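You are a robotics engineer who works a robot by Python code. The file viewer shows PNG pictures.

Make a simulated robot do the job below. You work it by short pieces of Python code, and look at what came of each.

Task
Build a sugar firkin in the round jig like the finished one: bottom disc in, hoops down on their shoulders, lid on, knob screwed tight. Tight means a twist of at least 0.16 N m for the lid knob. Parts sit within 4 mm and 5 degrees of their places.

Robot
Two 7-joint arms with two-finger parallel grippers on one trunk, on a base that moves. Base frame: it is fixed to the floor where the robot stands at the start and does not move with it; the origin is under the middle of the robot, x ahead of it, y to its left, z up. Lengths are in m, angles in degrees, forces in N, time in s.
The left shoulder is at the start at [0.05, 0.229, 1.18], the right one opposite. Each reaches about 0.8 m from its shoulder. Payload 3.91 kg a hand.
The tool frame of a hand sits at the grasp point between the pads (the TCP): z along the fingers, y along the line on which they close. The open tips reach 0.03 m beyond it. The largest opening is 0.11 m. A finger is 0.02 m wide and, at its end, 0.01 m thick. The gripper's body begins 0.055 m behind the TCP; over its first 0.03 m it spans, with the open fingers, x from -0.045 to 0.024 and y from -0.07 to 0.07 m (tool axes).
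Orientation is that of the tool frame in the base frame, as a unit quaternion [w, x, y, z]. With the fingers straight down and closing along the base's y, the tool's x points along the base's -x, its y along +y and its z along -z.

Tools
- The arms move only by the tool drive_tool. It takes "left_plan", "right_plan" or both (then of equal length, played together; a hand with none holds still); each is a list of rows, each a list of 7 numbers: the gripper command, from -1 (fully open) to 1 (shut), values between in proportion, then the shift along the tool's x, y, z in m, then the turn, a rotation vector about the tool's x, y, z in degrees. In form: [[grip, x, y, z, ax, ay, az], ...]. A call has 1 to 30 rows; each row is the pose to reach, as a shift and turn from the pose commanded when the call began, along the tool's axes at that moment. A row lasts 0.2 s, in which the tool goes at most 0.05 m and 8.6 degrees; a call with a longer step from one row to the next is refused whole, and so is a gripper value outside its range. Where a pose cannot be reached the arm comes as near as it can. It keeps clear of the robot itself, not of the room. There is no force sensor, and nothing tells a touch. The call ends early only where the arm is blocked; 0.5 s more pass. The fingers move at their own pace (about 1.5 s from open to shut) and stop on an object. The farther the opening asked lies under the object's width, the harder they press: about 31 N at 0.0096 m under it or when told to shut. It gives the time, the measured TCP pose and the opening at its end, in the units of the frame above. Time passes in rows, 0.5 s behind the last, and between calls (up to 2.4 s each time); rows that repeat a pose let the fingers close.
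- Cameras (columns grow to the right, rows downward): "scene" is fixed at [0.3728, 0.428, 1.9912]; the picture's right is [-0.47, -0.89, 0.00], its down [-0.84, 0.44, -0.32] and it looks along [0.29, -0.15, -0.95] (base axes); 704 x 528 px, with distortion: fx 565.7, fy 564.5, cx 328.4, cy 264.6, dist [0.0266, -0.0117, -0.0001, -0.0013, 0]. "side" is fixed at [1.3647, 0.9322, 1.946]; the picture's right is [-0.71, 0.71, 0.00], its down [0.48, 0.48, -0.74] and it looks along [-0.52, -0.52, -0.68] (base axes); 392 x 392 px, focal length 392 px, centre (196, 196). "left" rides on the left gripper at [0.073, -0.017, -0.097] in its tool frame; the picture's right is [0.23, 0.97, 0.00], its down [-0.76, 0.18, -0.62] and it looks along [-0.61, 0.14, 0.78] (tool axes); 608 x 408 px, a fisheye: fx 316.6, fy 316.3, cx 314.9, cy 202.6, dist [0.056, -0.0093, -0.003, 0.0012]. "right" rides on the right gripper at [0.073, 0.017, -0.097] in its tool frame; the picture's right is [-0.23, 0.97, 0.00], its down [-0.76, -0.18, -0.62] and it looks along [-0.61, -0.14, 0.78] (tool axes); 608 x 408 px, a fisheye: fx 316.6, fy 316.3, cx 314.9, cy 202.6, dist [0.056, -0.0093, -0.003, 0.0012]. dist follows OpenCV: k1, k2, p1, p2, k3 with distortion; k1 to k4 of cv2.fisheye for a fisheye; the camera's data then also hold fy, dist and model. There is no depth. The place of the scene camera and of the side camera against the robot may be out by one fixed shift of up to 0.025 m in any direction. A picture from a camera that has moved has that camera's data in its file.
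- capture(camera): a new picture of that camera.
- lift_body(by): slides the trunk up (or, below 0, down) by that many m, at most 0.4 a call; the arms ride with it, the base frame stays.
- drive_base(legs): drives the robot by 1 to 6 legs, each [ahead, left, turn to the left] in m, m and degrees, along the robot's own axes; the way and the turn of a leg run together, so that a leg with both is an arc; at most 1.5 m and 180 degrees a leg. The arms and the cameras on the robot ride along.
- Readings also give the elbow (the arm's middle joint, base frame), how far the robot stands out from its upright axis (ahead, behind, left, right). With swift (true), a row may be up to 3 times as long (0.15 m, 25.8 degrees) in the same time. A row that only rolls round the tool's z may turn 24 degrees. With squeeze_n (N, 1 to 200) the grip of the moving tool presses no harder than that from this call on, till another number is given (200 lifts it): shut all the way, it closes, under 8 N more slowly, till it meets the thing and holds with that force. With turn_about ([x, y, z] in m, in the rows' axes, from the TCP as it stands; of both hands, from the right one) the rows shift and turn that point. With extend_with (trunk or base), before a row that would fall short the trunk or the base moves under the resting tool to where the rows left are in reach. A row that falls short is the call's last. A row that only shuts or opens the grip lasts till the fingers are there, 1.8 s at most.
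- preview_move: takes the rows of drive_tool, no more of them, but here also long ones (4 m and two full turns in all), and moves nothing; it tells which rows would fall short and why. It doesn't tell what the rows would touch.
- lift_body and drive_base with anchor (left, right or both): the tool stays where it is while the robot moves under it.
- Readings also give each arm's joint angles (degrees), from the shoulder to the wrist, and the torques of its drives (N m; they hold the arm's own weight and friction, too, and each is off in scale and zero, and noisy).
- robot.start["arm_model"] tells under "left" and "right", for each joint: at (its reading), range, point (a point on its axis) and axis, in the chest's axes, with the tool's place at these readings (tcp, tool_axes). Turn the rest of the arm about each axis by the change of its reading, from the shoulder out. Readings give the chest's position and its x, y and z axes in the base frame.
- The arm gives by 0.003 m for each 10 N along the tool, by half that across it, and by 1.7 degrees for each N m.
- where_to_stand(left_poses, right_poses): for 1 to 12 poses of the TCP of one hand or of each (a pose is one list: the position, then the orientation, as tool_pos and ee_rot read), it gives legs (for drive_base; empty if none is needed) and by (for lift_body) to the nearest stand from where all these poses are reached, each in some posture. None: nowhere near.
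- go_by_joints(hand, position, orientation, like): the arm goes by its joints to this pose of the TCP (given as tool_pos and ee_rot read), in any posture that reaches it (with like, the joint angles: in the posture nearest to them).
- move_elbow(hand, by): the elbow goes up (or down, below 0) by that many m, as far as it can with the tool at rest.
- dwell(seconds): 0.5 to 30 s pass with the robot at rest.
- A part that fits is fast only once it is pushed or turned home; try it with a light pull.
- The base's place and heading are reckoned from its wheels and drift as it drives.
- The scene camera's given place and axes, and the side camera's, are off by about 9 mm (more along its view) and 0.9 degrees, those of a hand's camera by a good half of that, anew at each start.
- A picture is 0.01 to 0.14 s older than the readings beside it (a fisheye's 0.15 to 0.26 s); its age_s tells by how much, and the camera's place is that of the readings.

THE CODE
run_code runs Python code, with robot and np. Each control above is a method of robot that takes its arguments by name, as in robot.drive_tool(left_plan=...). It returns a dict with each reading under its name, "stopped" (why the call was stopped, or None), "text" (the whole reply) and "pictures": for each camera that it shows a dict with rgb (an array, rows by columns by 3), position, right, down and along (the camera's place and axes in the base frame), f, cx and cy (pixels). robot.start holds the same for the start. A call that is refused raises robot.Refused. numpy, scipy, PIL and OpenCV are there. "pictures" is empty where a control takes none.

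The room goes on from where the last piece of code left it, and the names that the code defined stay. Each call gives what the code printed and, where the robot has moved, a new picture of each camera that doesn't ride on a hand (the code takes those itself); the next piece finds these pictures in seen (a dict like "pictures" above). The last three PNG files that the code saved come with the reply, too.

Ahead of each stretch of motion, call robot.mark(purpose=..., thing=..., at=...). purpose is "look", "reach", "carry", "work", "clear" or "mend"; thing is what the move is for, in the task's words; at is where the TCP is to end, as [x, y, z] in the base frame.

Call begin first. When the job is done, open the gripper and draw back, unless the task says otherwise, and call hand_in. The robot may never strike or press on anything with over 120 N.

Request:
begin()

```text
The code runs in /workdir/runs/start0.
time_s: 0.0
left_tool_pos: [0.4354, 0.3146, 1.2134]
left_ee_rot: [0.0, 0.0, 1.0, 0.0]
left_width: 0.1101
left_joint angles: [-29.1, 132.6, 44.5, 91.6, 126.6, -95.0, 29.8]
left_joint torques: [8.05, 5.54, 4.07, -3.33, -0.04, 0.17, 0.07]
left_elbow: [0.1715, 0.4499, 1.3668]
right_tool_pos: [0.3498, -0.0461, 1.2194]
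right_ee_rot: [0.0, 0.001, 1.0, 0.0]
right_width: 0.11
right_joint angles: [110.7, 20.8, -69.7, 100.8, -64.0, 111.7, -91.3]
right_joint torques: [11.48, 0.78, 5.42, -1.71, 0.1, 0.03, -0.09]
right_elbow: [0.3268, -0.3199, 1.2924]
trunk travel left (down, up): [-0.4, 0.103]
robot x, y, heading: [0.0008, 0.0023, 0.0]
stands out: [0.482, 0.295, 0.521, 0.384]
chest position: [0.0002, -0.0003, 1.1812]
chest axes: [[1.0, 0.0, 0.0], [0.0, 1.0, 0.0], [0.0, 0.0, 1.0]]
at 0 s; pictures: scene, side
```

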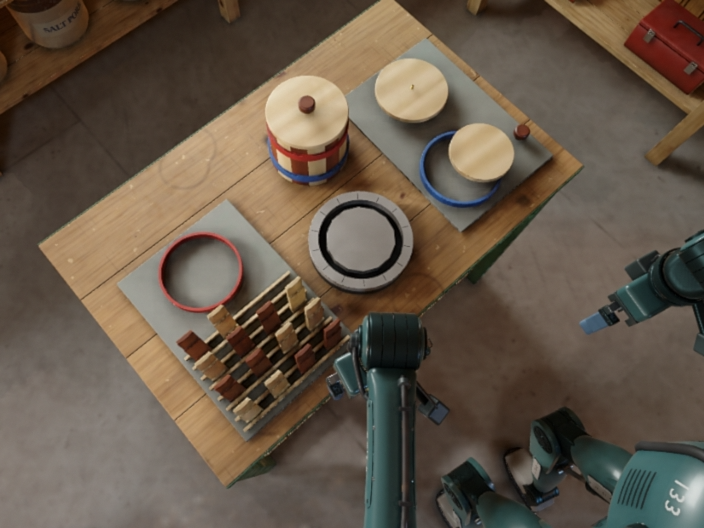

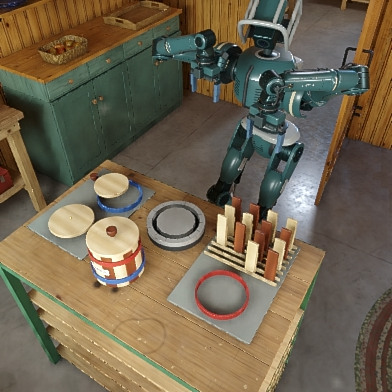

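```python
import numpy as np, cv2, json
from PIL import Image
s=robot.start
print(s.keys())
for k,v in s.items():
    if k not in('pictures','text'): print(k,v)
for k,p in s['pictures'].items():
    print(k,{a:b for a,b in p.items() if a!='rgb'})
im=s['pictures']['scene']['rgb']
Image.fromarray(im).resize((1408,1056),Image.LANCZOS).save('scene2.png')
Image.fromarray(s['pictures']['side']['rgb']).resize((1176,1176),Image.LANCZOS).save('side3.png')
```

```text
dict_keys(['stopped', 'text', 'time_s', 'left_tool_pos', 'left_ee_rot', 'left_width', 'left_joint angles', 'left_joint torques', 'left_elbow', 'right_tool_pos', 'right_ee_rot', 'right_width', 'right_joint angles', 'right_joint torques', 'right_elbow', 'trunk travel left (down, up)', 'robot x, y, heading', 'stands out', 'chest position', 'chest axes', 'pictures', 'arm_model'])
stopped None
time_s 0.0
left_tool_pos [0.4354, 0.3146, 1.2134]
left_ee_rot [0.0, 0.0, 1.0, 0.0]
left_width 0.1101
left_joint angles [-29.1, 132.6, 44.5, 91.6, 126.6, -95.0, 29.8]
left_joint torques [8.05, 5.54, 4.07, -3.33, -0.04, 0.17, 0.07]
left_elbow [0.1715, 0.4499, 1.3668]
right_tool_pos [0.3498, -0.0461, 1.2194]
right_ee_rot [0.0, 0.001, 1.0, 0.0]
right_width 0.11
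right_joint angles [110.7, 20.8, -69.7, 100.8, -64.0, 111.7, -91.3]
right_joint torques [11.48, 0.78, 5.42, -1.71, 0.1, 0.03, -0.09]
right_elbow [0.3268, -0.3199, 1.2924]
trunk travel left (down, up) [-0.4, 0.103]
robot x, y, heading [0.0008, 0.0023, 0.0]
stands out [0.482, 0.295, 0.521, 0.384]
chest position [0.0002, -0.0003, 1.1812]
chest axes [[1.0, 0.0, 0.0], [0.0, 1.0, 0.0], [0.0, 0.0, 1.0]]
arm_model {'left': {'at': [-29.1, 132.61, 44.54, 91.6, 126.62, -95.04, 29.81], 'range': [[-66.0, 170.0], [-23.0, 147.0], [-147.0, 147.0], [2.0, 144.0], [-164.0, 164.0], [-115.0, 115.0], [-172.0, 172.0]], 'point': [[0.05, 0.1646, 0.0], [0.05, 0.229, 0.0], [0.0806, 0.2974, 0.055], [0.1696, 0.4476, 0.1855], [0.2596, 0.4145, 0.2058], [0.4359, 0.3135, 0.2237], [0.4359, 0.3135, 0.1687]], 'axis': [[0.0, -1.0, 0.0], [0.8738, 0.0, -0.4863], [-0.3293, -0.7359, -0.5916], [0.3578, 0.4826, -0.7994], [-0.8643, 0.4952, -0.0878], [-0.4971, -0.8677, 0.0], [0.0, 0.0, 1.0]], 'slides': [False, False, False, False, False, False, False], 'tcp': [0.4359, 0.3135, 0.0337], 'tool_axes': [[-1.0, 0.0, 0.0], [0.0, 1.0, 0.0], [0.0, 0.0, -1.0]]}, 'right': {'at': [110.74, 20.77, -69.74, 100.8, -63.96, 111.71, -91.27], 'range': [[-66.0, 170.0], [-23.0, 147.0], [-147.0, 147.0], [2.0, 144.0], [-164.0, 164.0], [-115.0, 115.0], [-172.0, 172.0]], 'point': [[0.05, -0.1646, 0.0], [0.05, -0.229, 0.0], [0.1313, -0.262, 0.0308], [0.3248, -0.3214, 0.1115], [0.3448, -0.2359, 0.1553], [0.3491, -0.0466, 0.2312], [0.3491, -0.0465, 0.1762]], 'axis': [[0.0, -1.0, 0.0], [0.3542, 0.0, -0.9352], [0.8744, -0.3546, 0.3312], [-0.4471, -0.3238, 0.8338], [0.0212, 0.9281, 0.3717], [-0.9997, 0.023, -0.0006], [0.0007, 0.0019, -1.0]], 'slides': [False, False, False, False, False, False, False], 'tcp': [0.3492, -0.0463, 0.0412], 'tool_axes':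 [[-1.0, 0.0009, -0.0007], [0.0009, 1.0, 0.0019], [0.0007, 0.0019, -1.0]]}}
scene {'position': array([0.3728, 0.428 , 1.9912]), 'right': array([-0.4656, -0.885 ,  0.    ]), 'down': array([-0.8376,  0.4407, -0.3228]), 'along': array([ 0.2856, -0.1503, -0.9465]), 'f': 565.7, 'cx': 328.4, 'cy': 264.6, 'fy': 564.5, 'dist': array([ 0.0266, -0.0117, -0.0001, -0.0013,  0.    ]), 'model': 'radial', 'age_s': 0.097}
right {'position': array([ 0.2758, -0.0296,  1.3181]), 'right': array([0.2279, 0.9736, 0.0026]), 'down': array([ 0.7614, -0.1799,  0.6228]), 'along': array([ 0.6068, -0.1399, -0.7824]), 'f': 316.6, 'cx': 314.9, 'cy': 202.6, 'fy': 316.3, 'dist': array([ 0.056 , -0.0093, -0.003 ,  0.0012]), 'model': 'fisheye', 'age_s': 0.237}
left {'position': array([0.3624, 0.2965, 1.3102]), 'right': array([-2.284e-01,  9.735e-01,  8.000e-04]), 'down': array([0.7612, 0.1781, 0.6235]), 'along': array([ 0.6069,  0.143 , -0.7817]), 'f': 316.6, 'cx': 314.9, 'cy': 202.6, 'fy': 316.3, 'dist': array([ 0.056 , -0.0093, -0.003 ,  0.0012]), 'model': 'fisheye', 'age_s': 0.201}
side {'position': array([1.3647, 0.9322, 1.946 ]), 'right': array([-0.707 ,  0.7072,  0.    ]), 'down': array([ 0.4794,  0.4793, -0.7351]), 'along': array([-0.5198, -0.5197, -0.678 ]), 'f': 391.9, 'cx': 196.0, 'cy': 196.0, 'age_s': 0.058}
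at 0 s; pictures: scene2.png, side3.png
```

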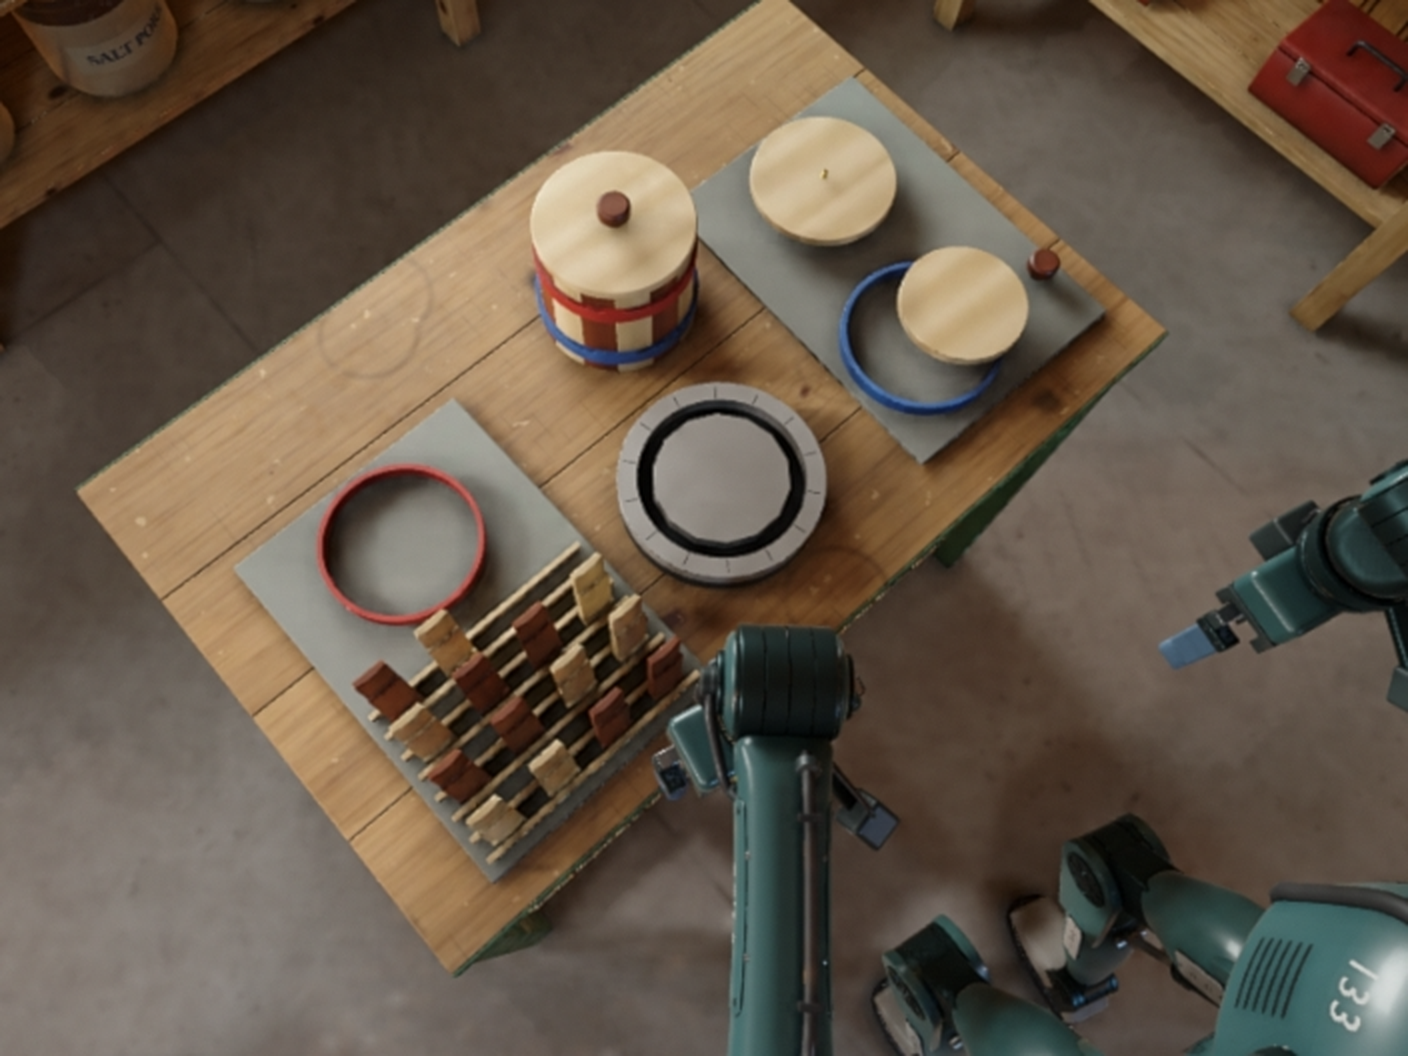

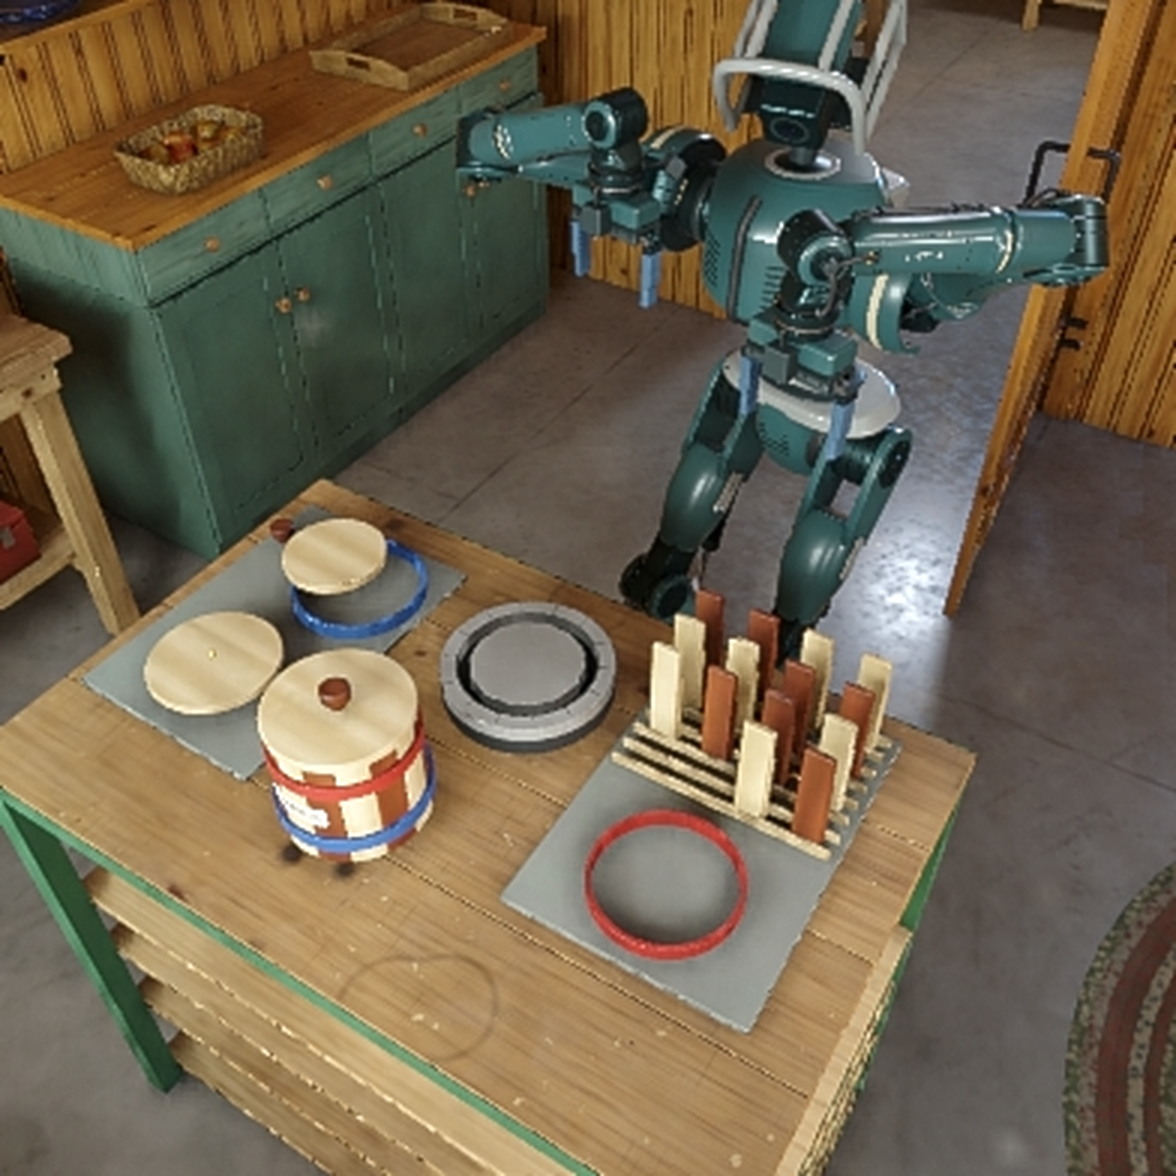

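```python
P0=robot.start['pictures']
def up(im,k=2,box=None):
    I=Image.fromarray(im)
    if box: I=I.crop(box)
    return I.resize((int(I.width*k),int(I.height*k)),Image.LANCZOS)
up(P0['left']['rgb']).save('l.png'); up(P0['right']['rgb']).save('r.png')
up(P0['scene']['rgb'],5,(230,40,560,310)).save('c.png')
```

```text
at 0 s; pictures: l.png, r.png, c.png
```

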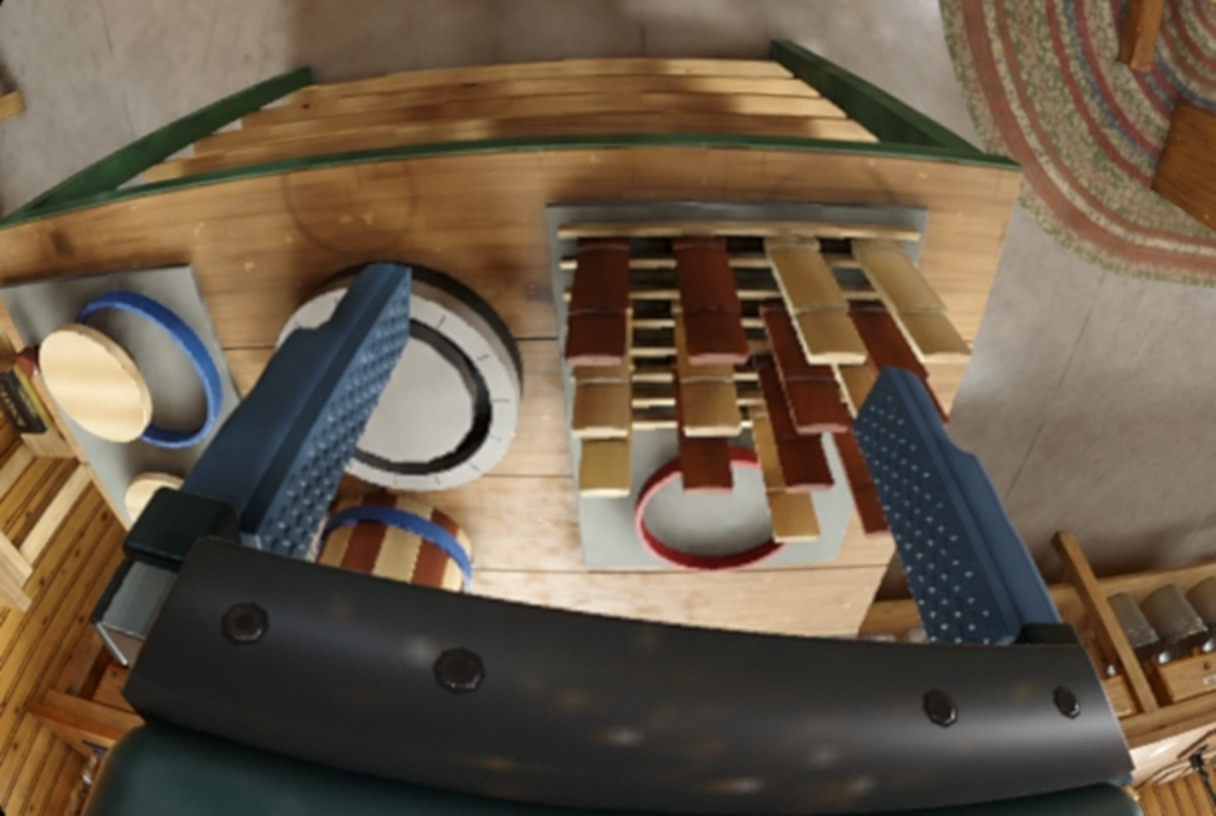

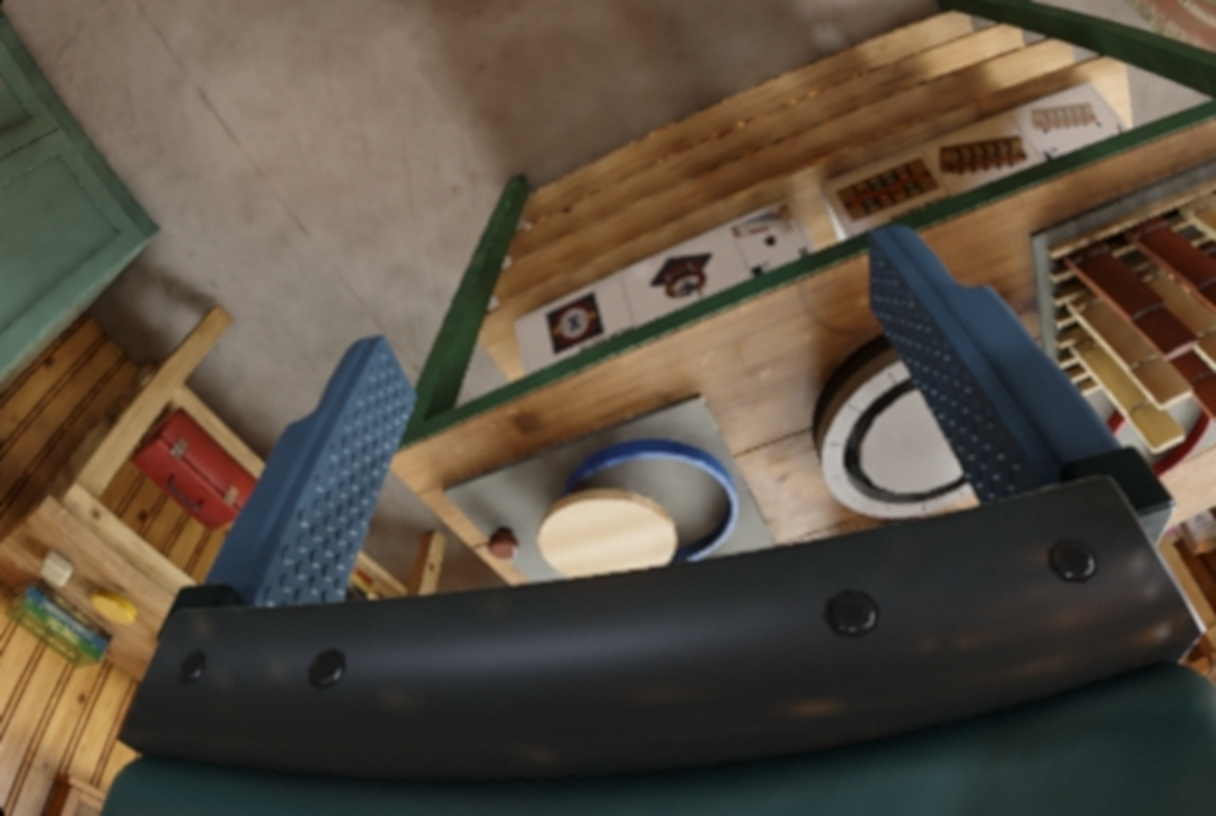

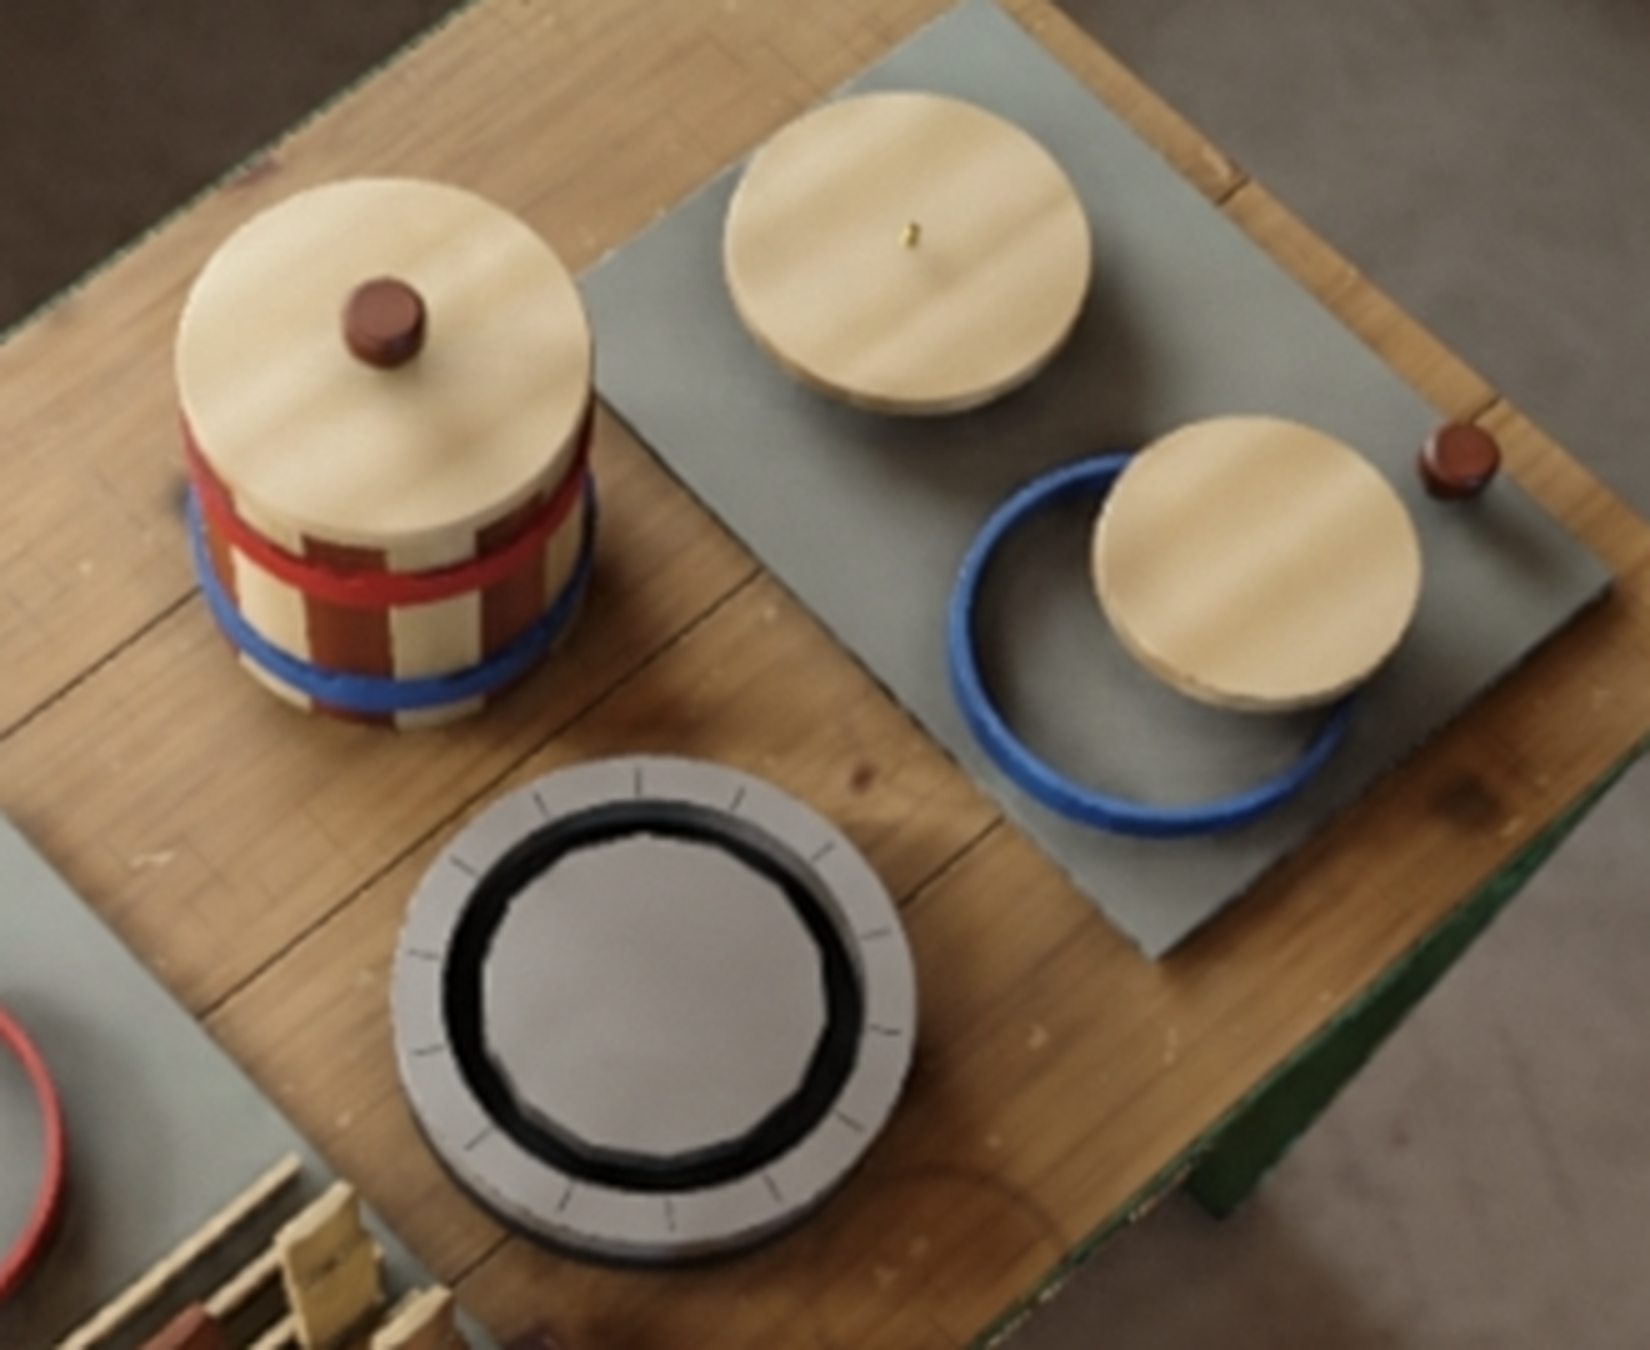

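```python
from scipy.spatial.transform import Rotation as Rot
from scipy.optimize import least_squares
from PIL import ImageDraw
def camR(p): return np.array([p['right'],p['down'],p['along']],float)  # rows
def Kof(p): return np.array([[p['f'],0,p['cx']],[0,p.get('fy',p['f']),p['cy']],[0,0,1.]])
def proj(p,X):
    X=np.atleast_2d(np.array(X,float)); c=(X-p['position'])@camR(p).T
    m=p.get('model')
    fx=p['f'];fy=p.get('fy',fx)
    if m=='fisheye':
        r=np.hypot(c[:,0],c[:,1]); th=np.arctan2(r,c[:,2]); k=p['dist']
        td=th*(1+k[0]*th**2+k[1]*th**4+k[2]*th**6+k[3]*th**8)
        s=td/np.maximum(r,1e-12)
        return np.c_[fx*c[:,0]*s+p['cx'],fy*c[:,1]*s+p['cy']]
    x=c[:,0]/c[:,2];y=c[:,1]/c[:,2]
    if m=='radial':
        k1,k2,p1,p2,k3=p['dist']; r2=x*x+y*y; d=1+k1*r2+k2*r2**2+k3*r2**3
        x,y=x*d+2*p1*x*y+p2*(r2+2*x*x), y*d+p1*(r2+2*y*y)+2*p2*x*y
    return np.c_[fx*x+p['cx'],fy*y+p['cy']]
def ray(p,uv):
    uv=np.atleast_2d(np.array(uv,float)); m=p.get('model')
    fx=p['f'];fy=p.get('fy',fx)
    x=(uv[:,0]-p['cx'])/fx;y=(uv[:,1]-p['cy'])/fy
    if m=='fisheye':
        td=np.hypot(x,y);th=td.copy();k=p['dist']
        for _ in range(30):
            f=th*(1+k[0]*th**2+k[1]*th**4+k[2]*th**6+k[3]*th**8)-td
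            th-=f/(1+3*k[0]*th**2+5*k[1]*th**4+7*k[2]*th**6+9*k[3]*th**8)
        s=np.sin(th)/np.maximum(td,1e-12); d=np.c_[x*s,y*s,np.cos(th)]
    else:
        if m=='radial':
            q=cv2.undistortPoints(uv.reshape(-1,1,2),Kof(p),np.array(p['dist'],float)).reshape(-1,2);x,y=q[:,0],q[:,1]
        d=np.c_[x,y,np.ones(len(x))]
    d=d@camR(p); return d/np.linalg.norm(d,axis=1,keepdims=True)
def onz(p,uv,z):
    d=ray(p,uv); t=(z-p['position'][2])/d[:,2]; return p['position']+d*t[:,None]
def tri(obs):
    A=np.zeros((3,3));b=np.zeros(3);L=[]
    for p,uv in obs:
        d=ray(p,uv)[0];M=np.eye(3)-np.outer(d,d);A+=M;b+=M@p['position'];L.append((M,p['position']))
    X=np.linalg.solve(A,b); return X,[round(float(np.linalg.norm(M@(X-o))),4) for M,o in L]
np.set_printoptions(precision=4,suppress=True,linewidth=160)
def crop(p,box,k,name,grid=10,pts=None,gam=1.0):
    im=p['rgb'] if isinstance(p,dict) else p
    if gam!=1: im=(255*(im/255.)**gam).astype(np.uint8)
    I=Image.fromarray(im).crop(box); I=I.resize((int(I.width*k),int(I.height*k)),Image.BICUBIC)
    D=ImageDraw.Draw(I)
    if grid:
        for u in range(int(np.ceil(box[0]/grid))*grid,box[2],grid):
            x=(u-box[0]+.5)*k; D.line([x,0,x,6],fill=(0,255,0)); D.text((x+1,7),str(u),fill=(0,255,0))
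        for v in range(int(np.ceil(box[1]/grid))*grid,box[3],grid):
            y=(v-box[1]+.5)*k; D.line([0,y,6,y],fill=(0,255,0)); D.text((8,y-5),str(v),fill=(0,255,0))
    if pts is not None:
        for q in pts:
            col=(0,255,255)
            if isinstance(q,tuple): q,col=q
            for u,v in np.atleast_2d(q):
                x=(u-box[0]+.5)*k;y=(v-box[1]+.5)*k; D.ellipse([x-1.2,y-1.2,x+1.2,y+1.2],fill=col)
    if name: I.save(name)
    return I
crop(P0['side'],(20,160,215,300),8,'a.png')
crop(P0['scene'],(160,260,370,450),7,'b.png')
crop(P0['left'],(260,90,500,300),6,'c.png')
```

```text
at 0 s; pictures: a.png, b.png, c.png
```

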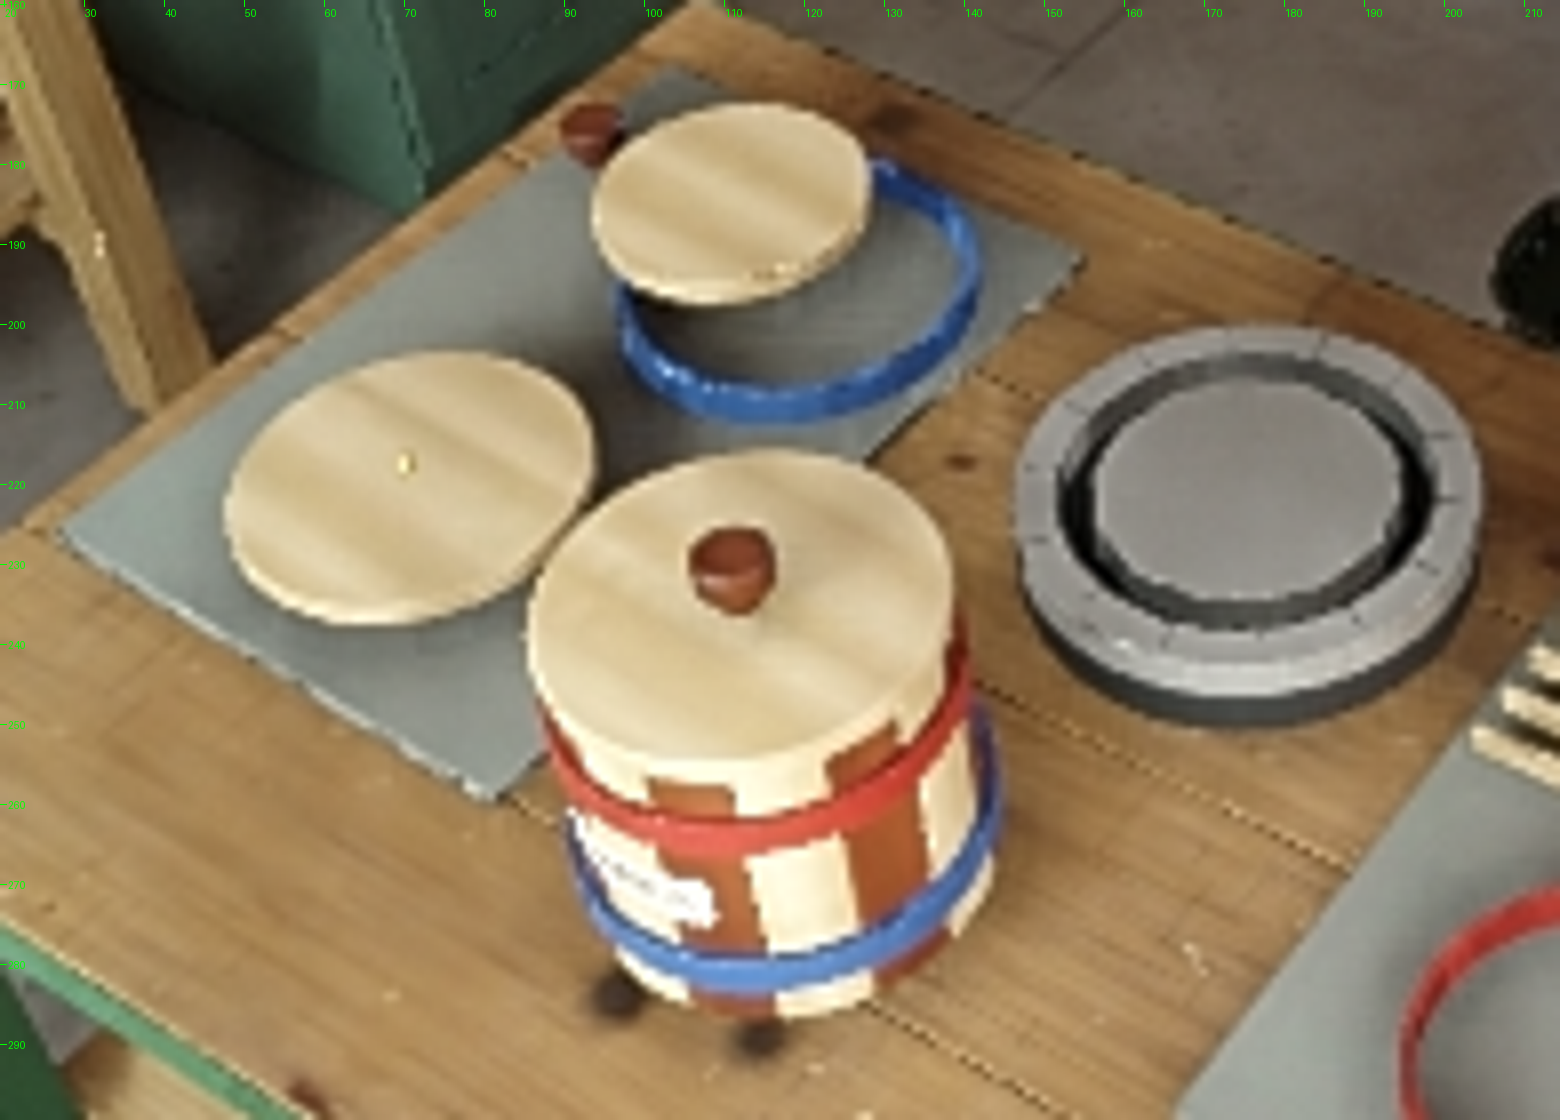

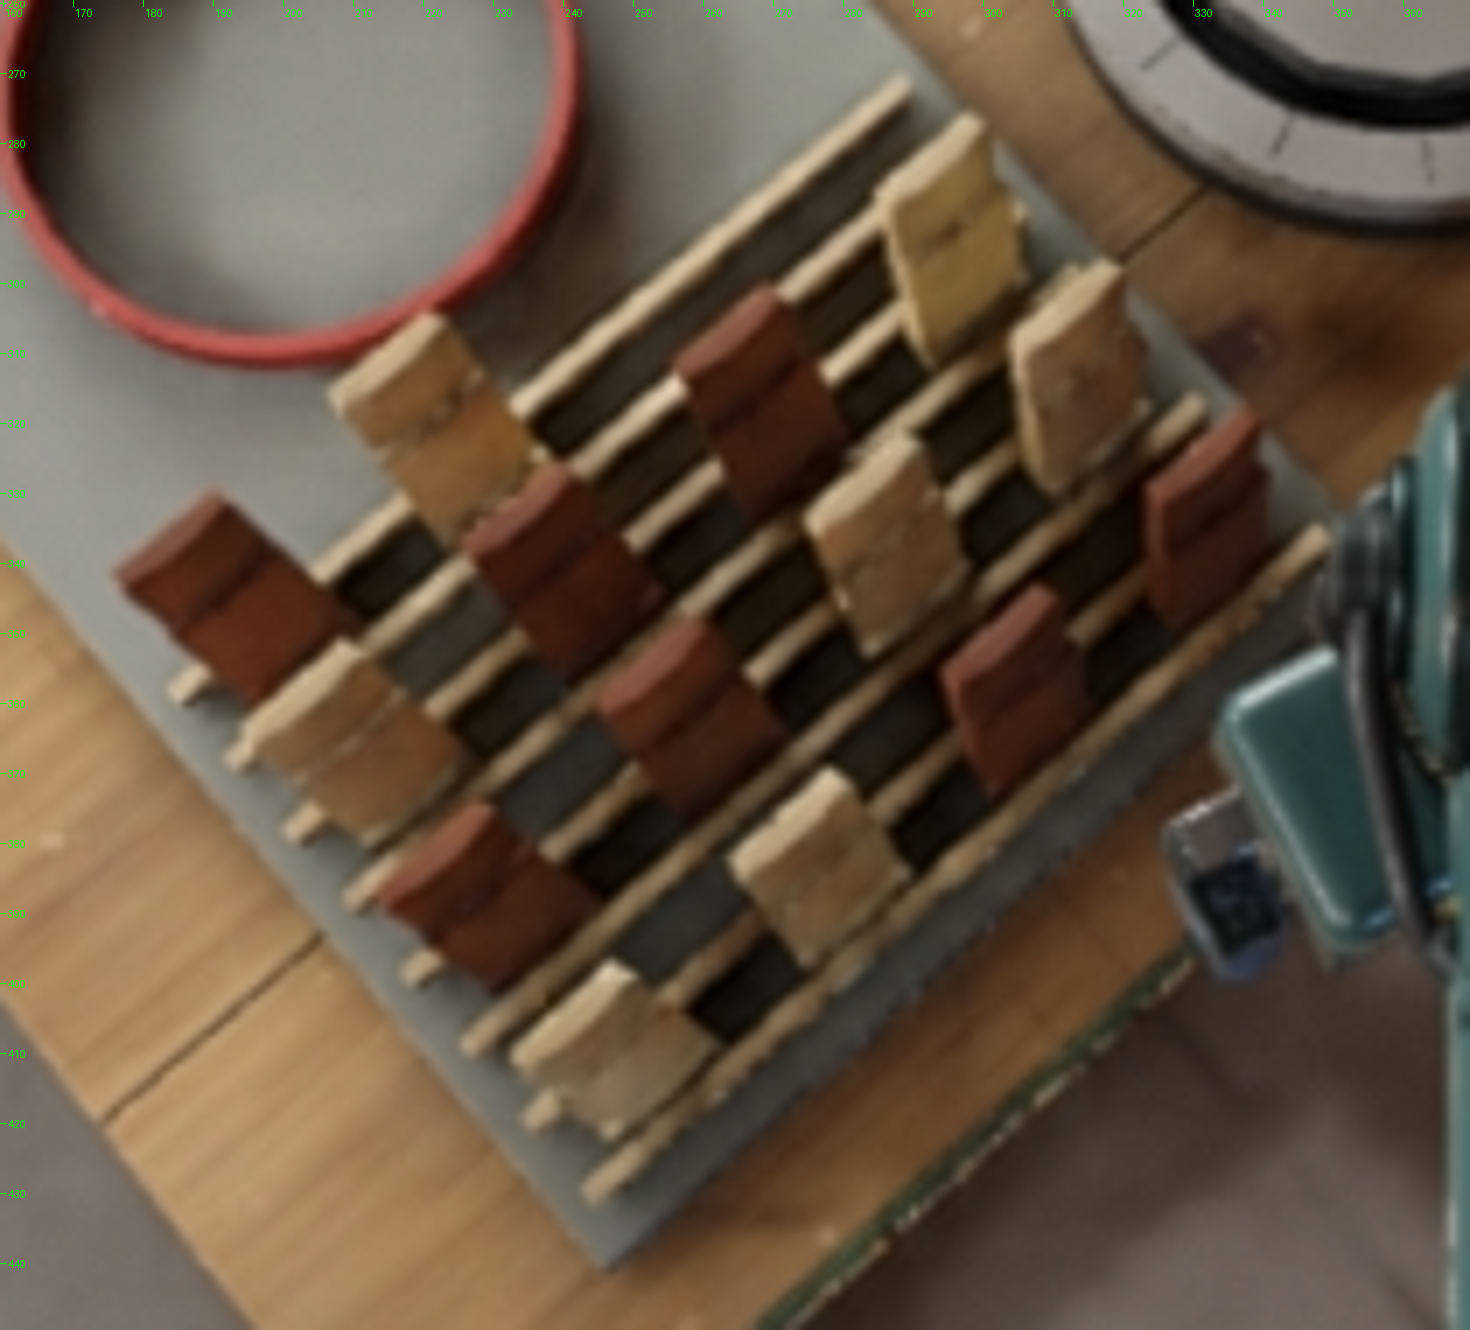

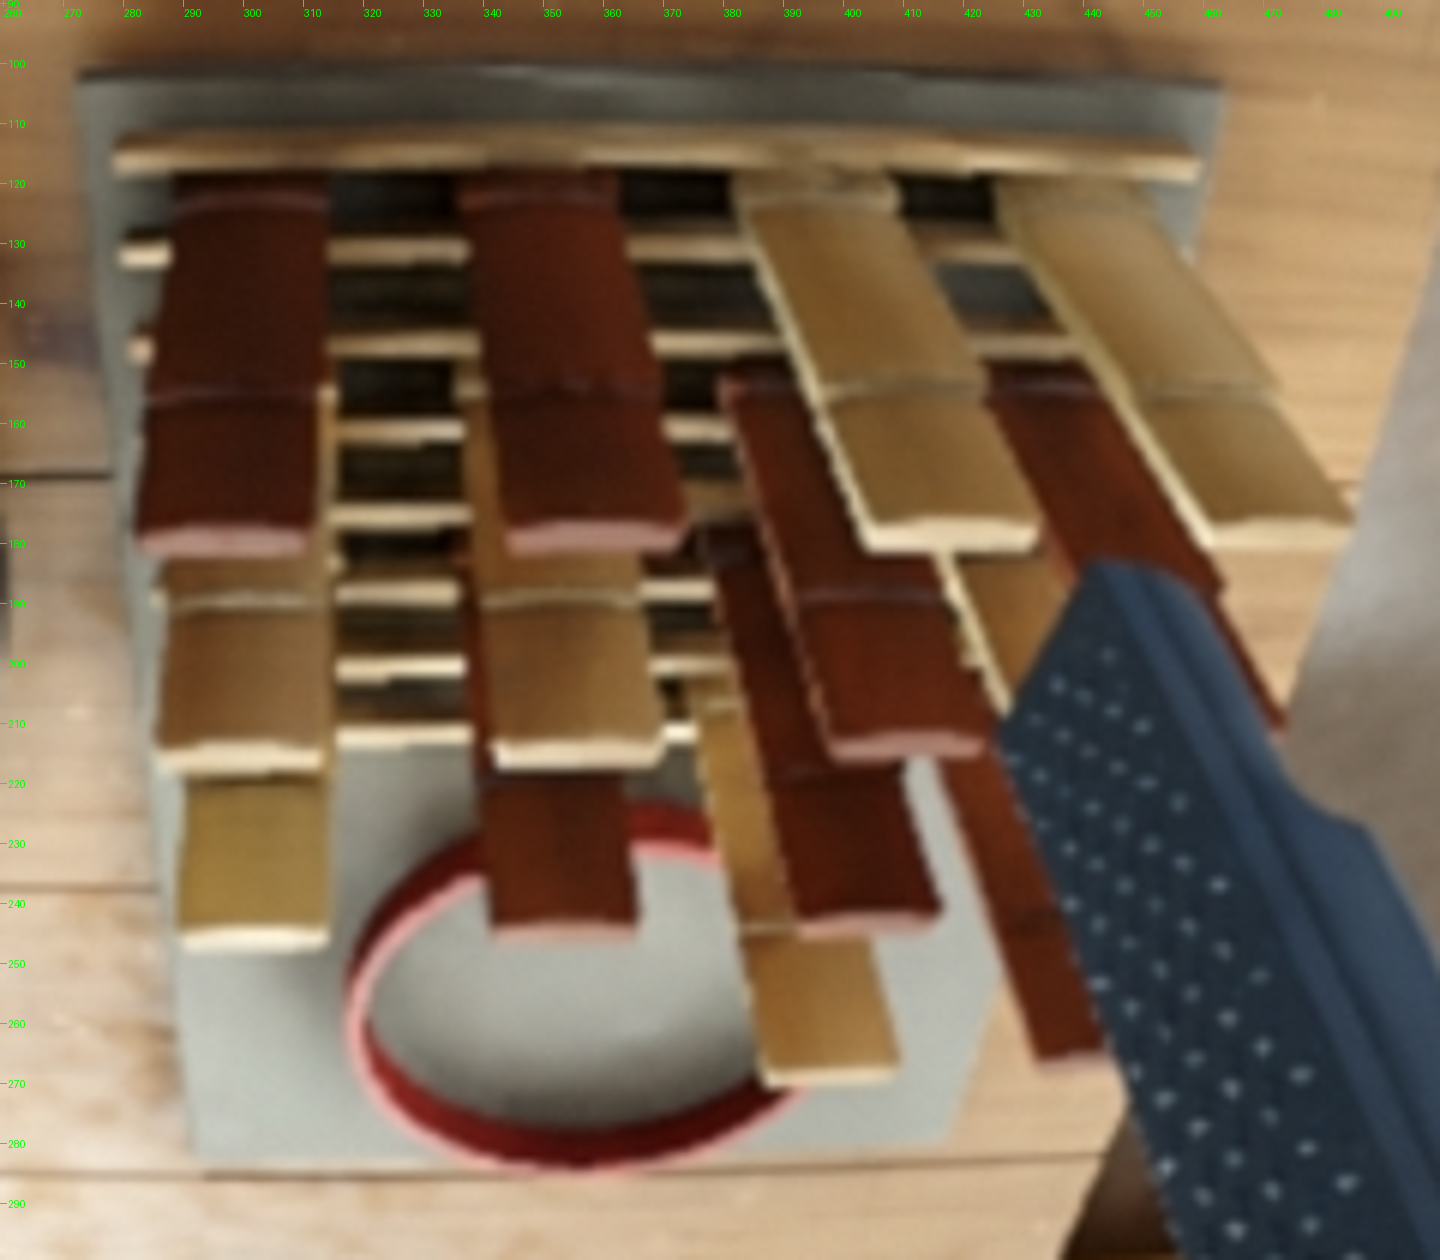

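```python
crop(P0['side'],(150,180,340,360),8,'a.png')
crop(P0['left'],(0,110,280,310),6,'b.png')
crop(P0['right'],(190,100,608,310),4,'c.png')
```

```text
at 0 s; pictures: a.png, b.png, c.png
```

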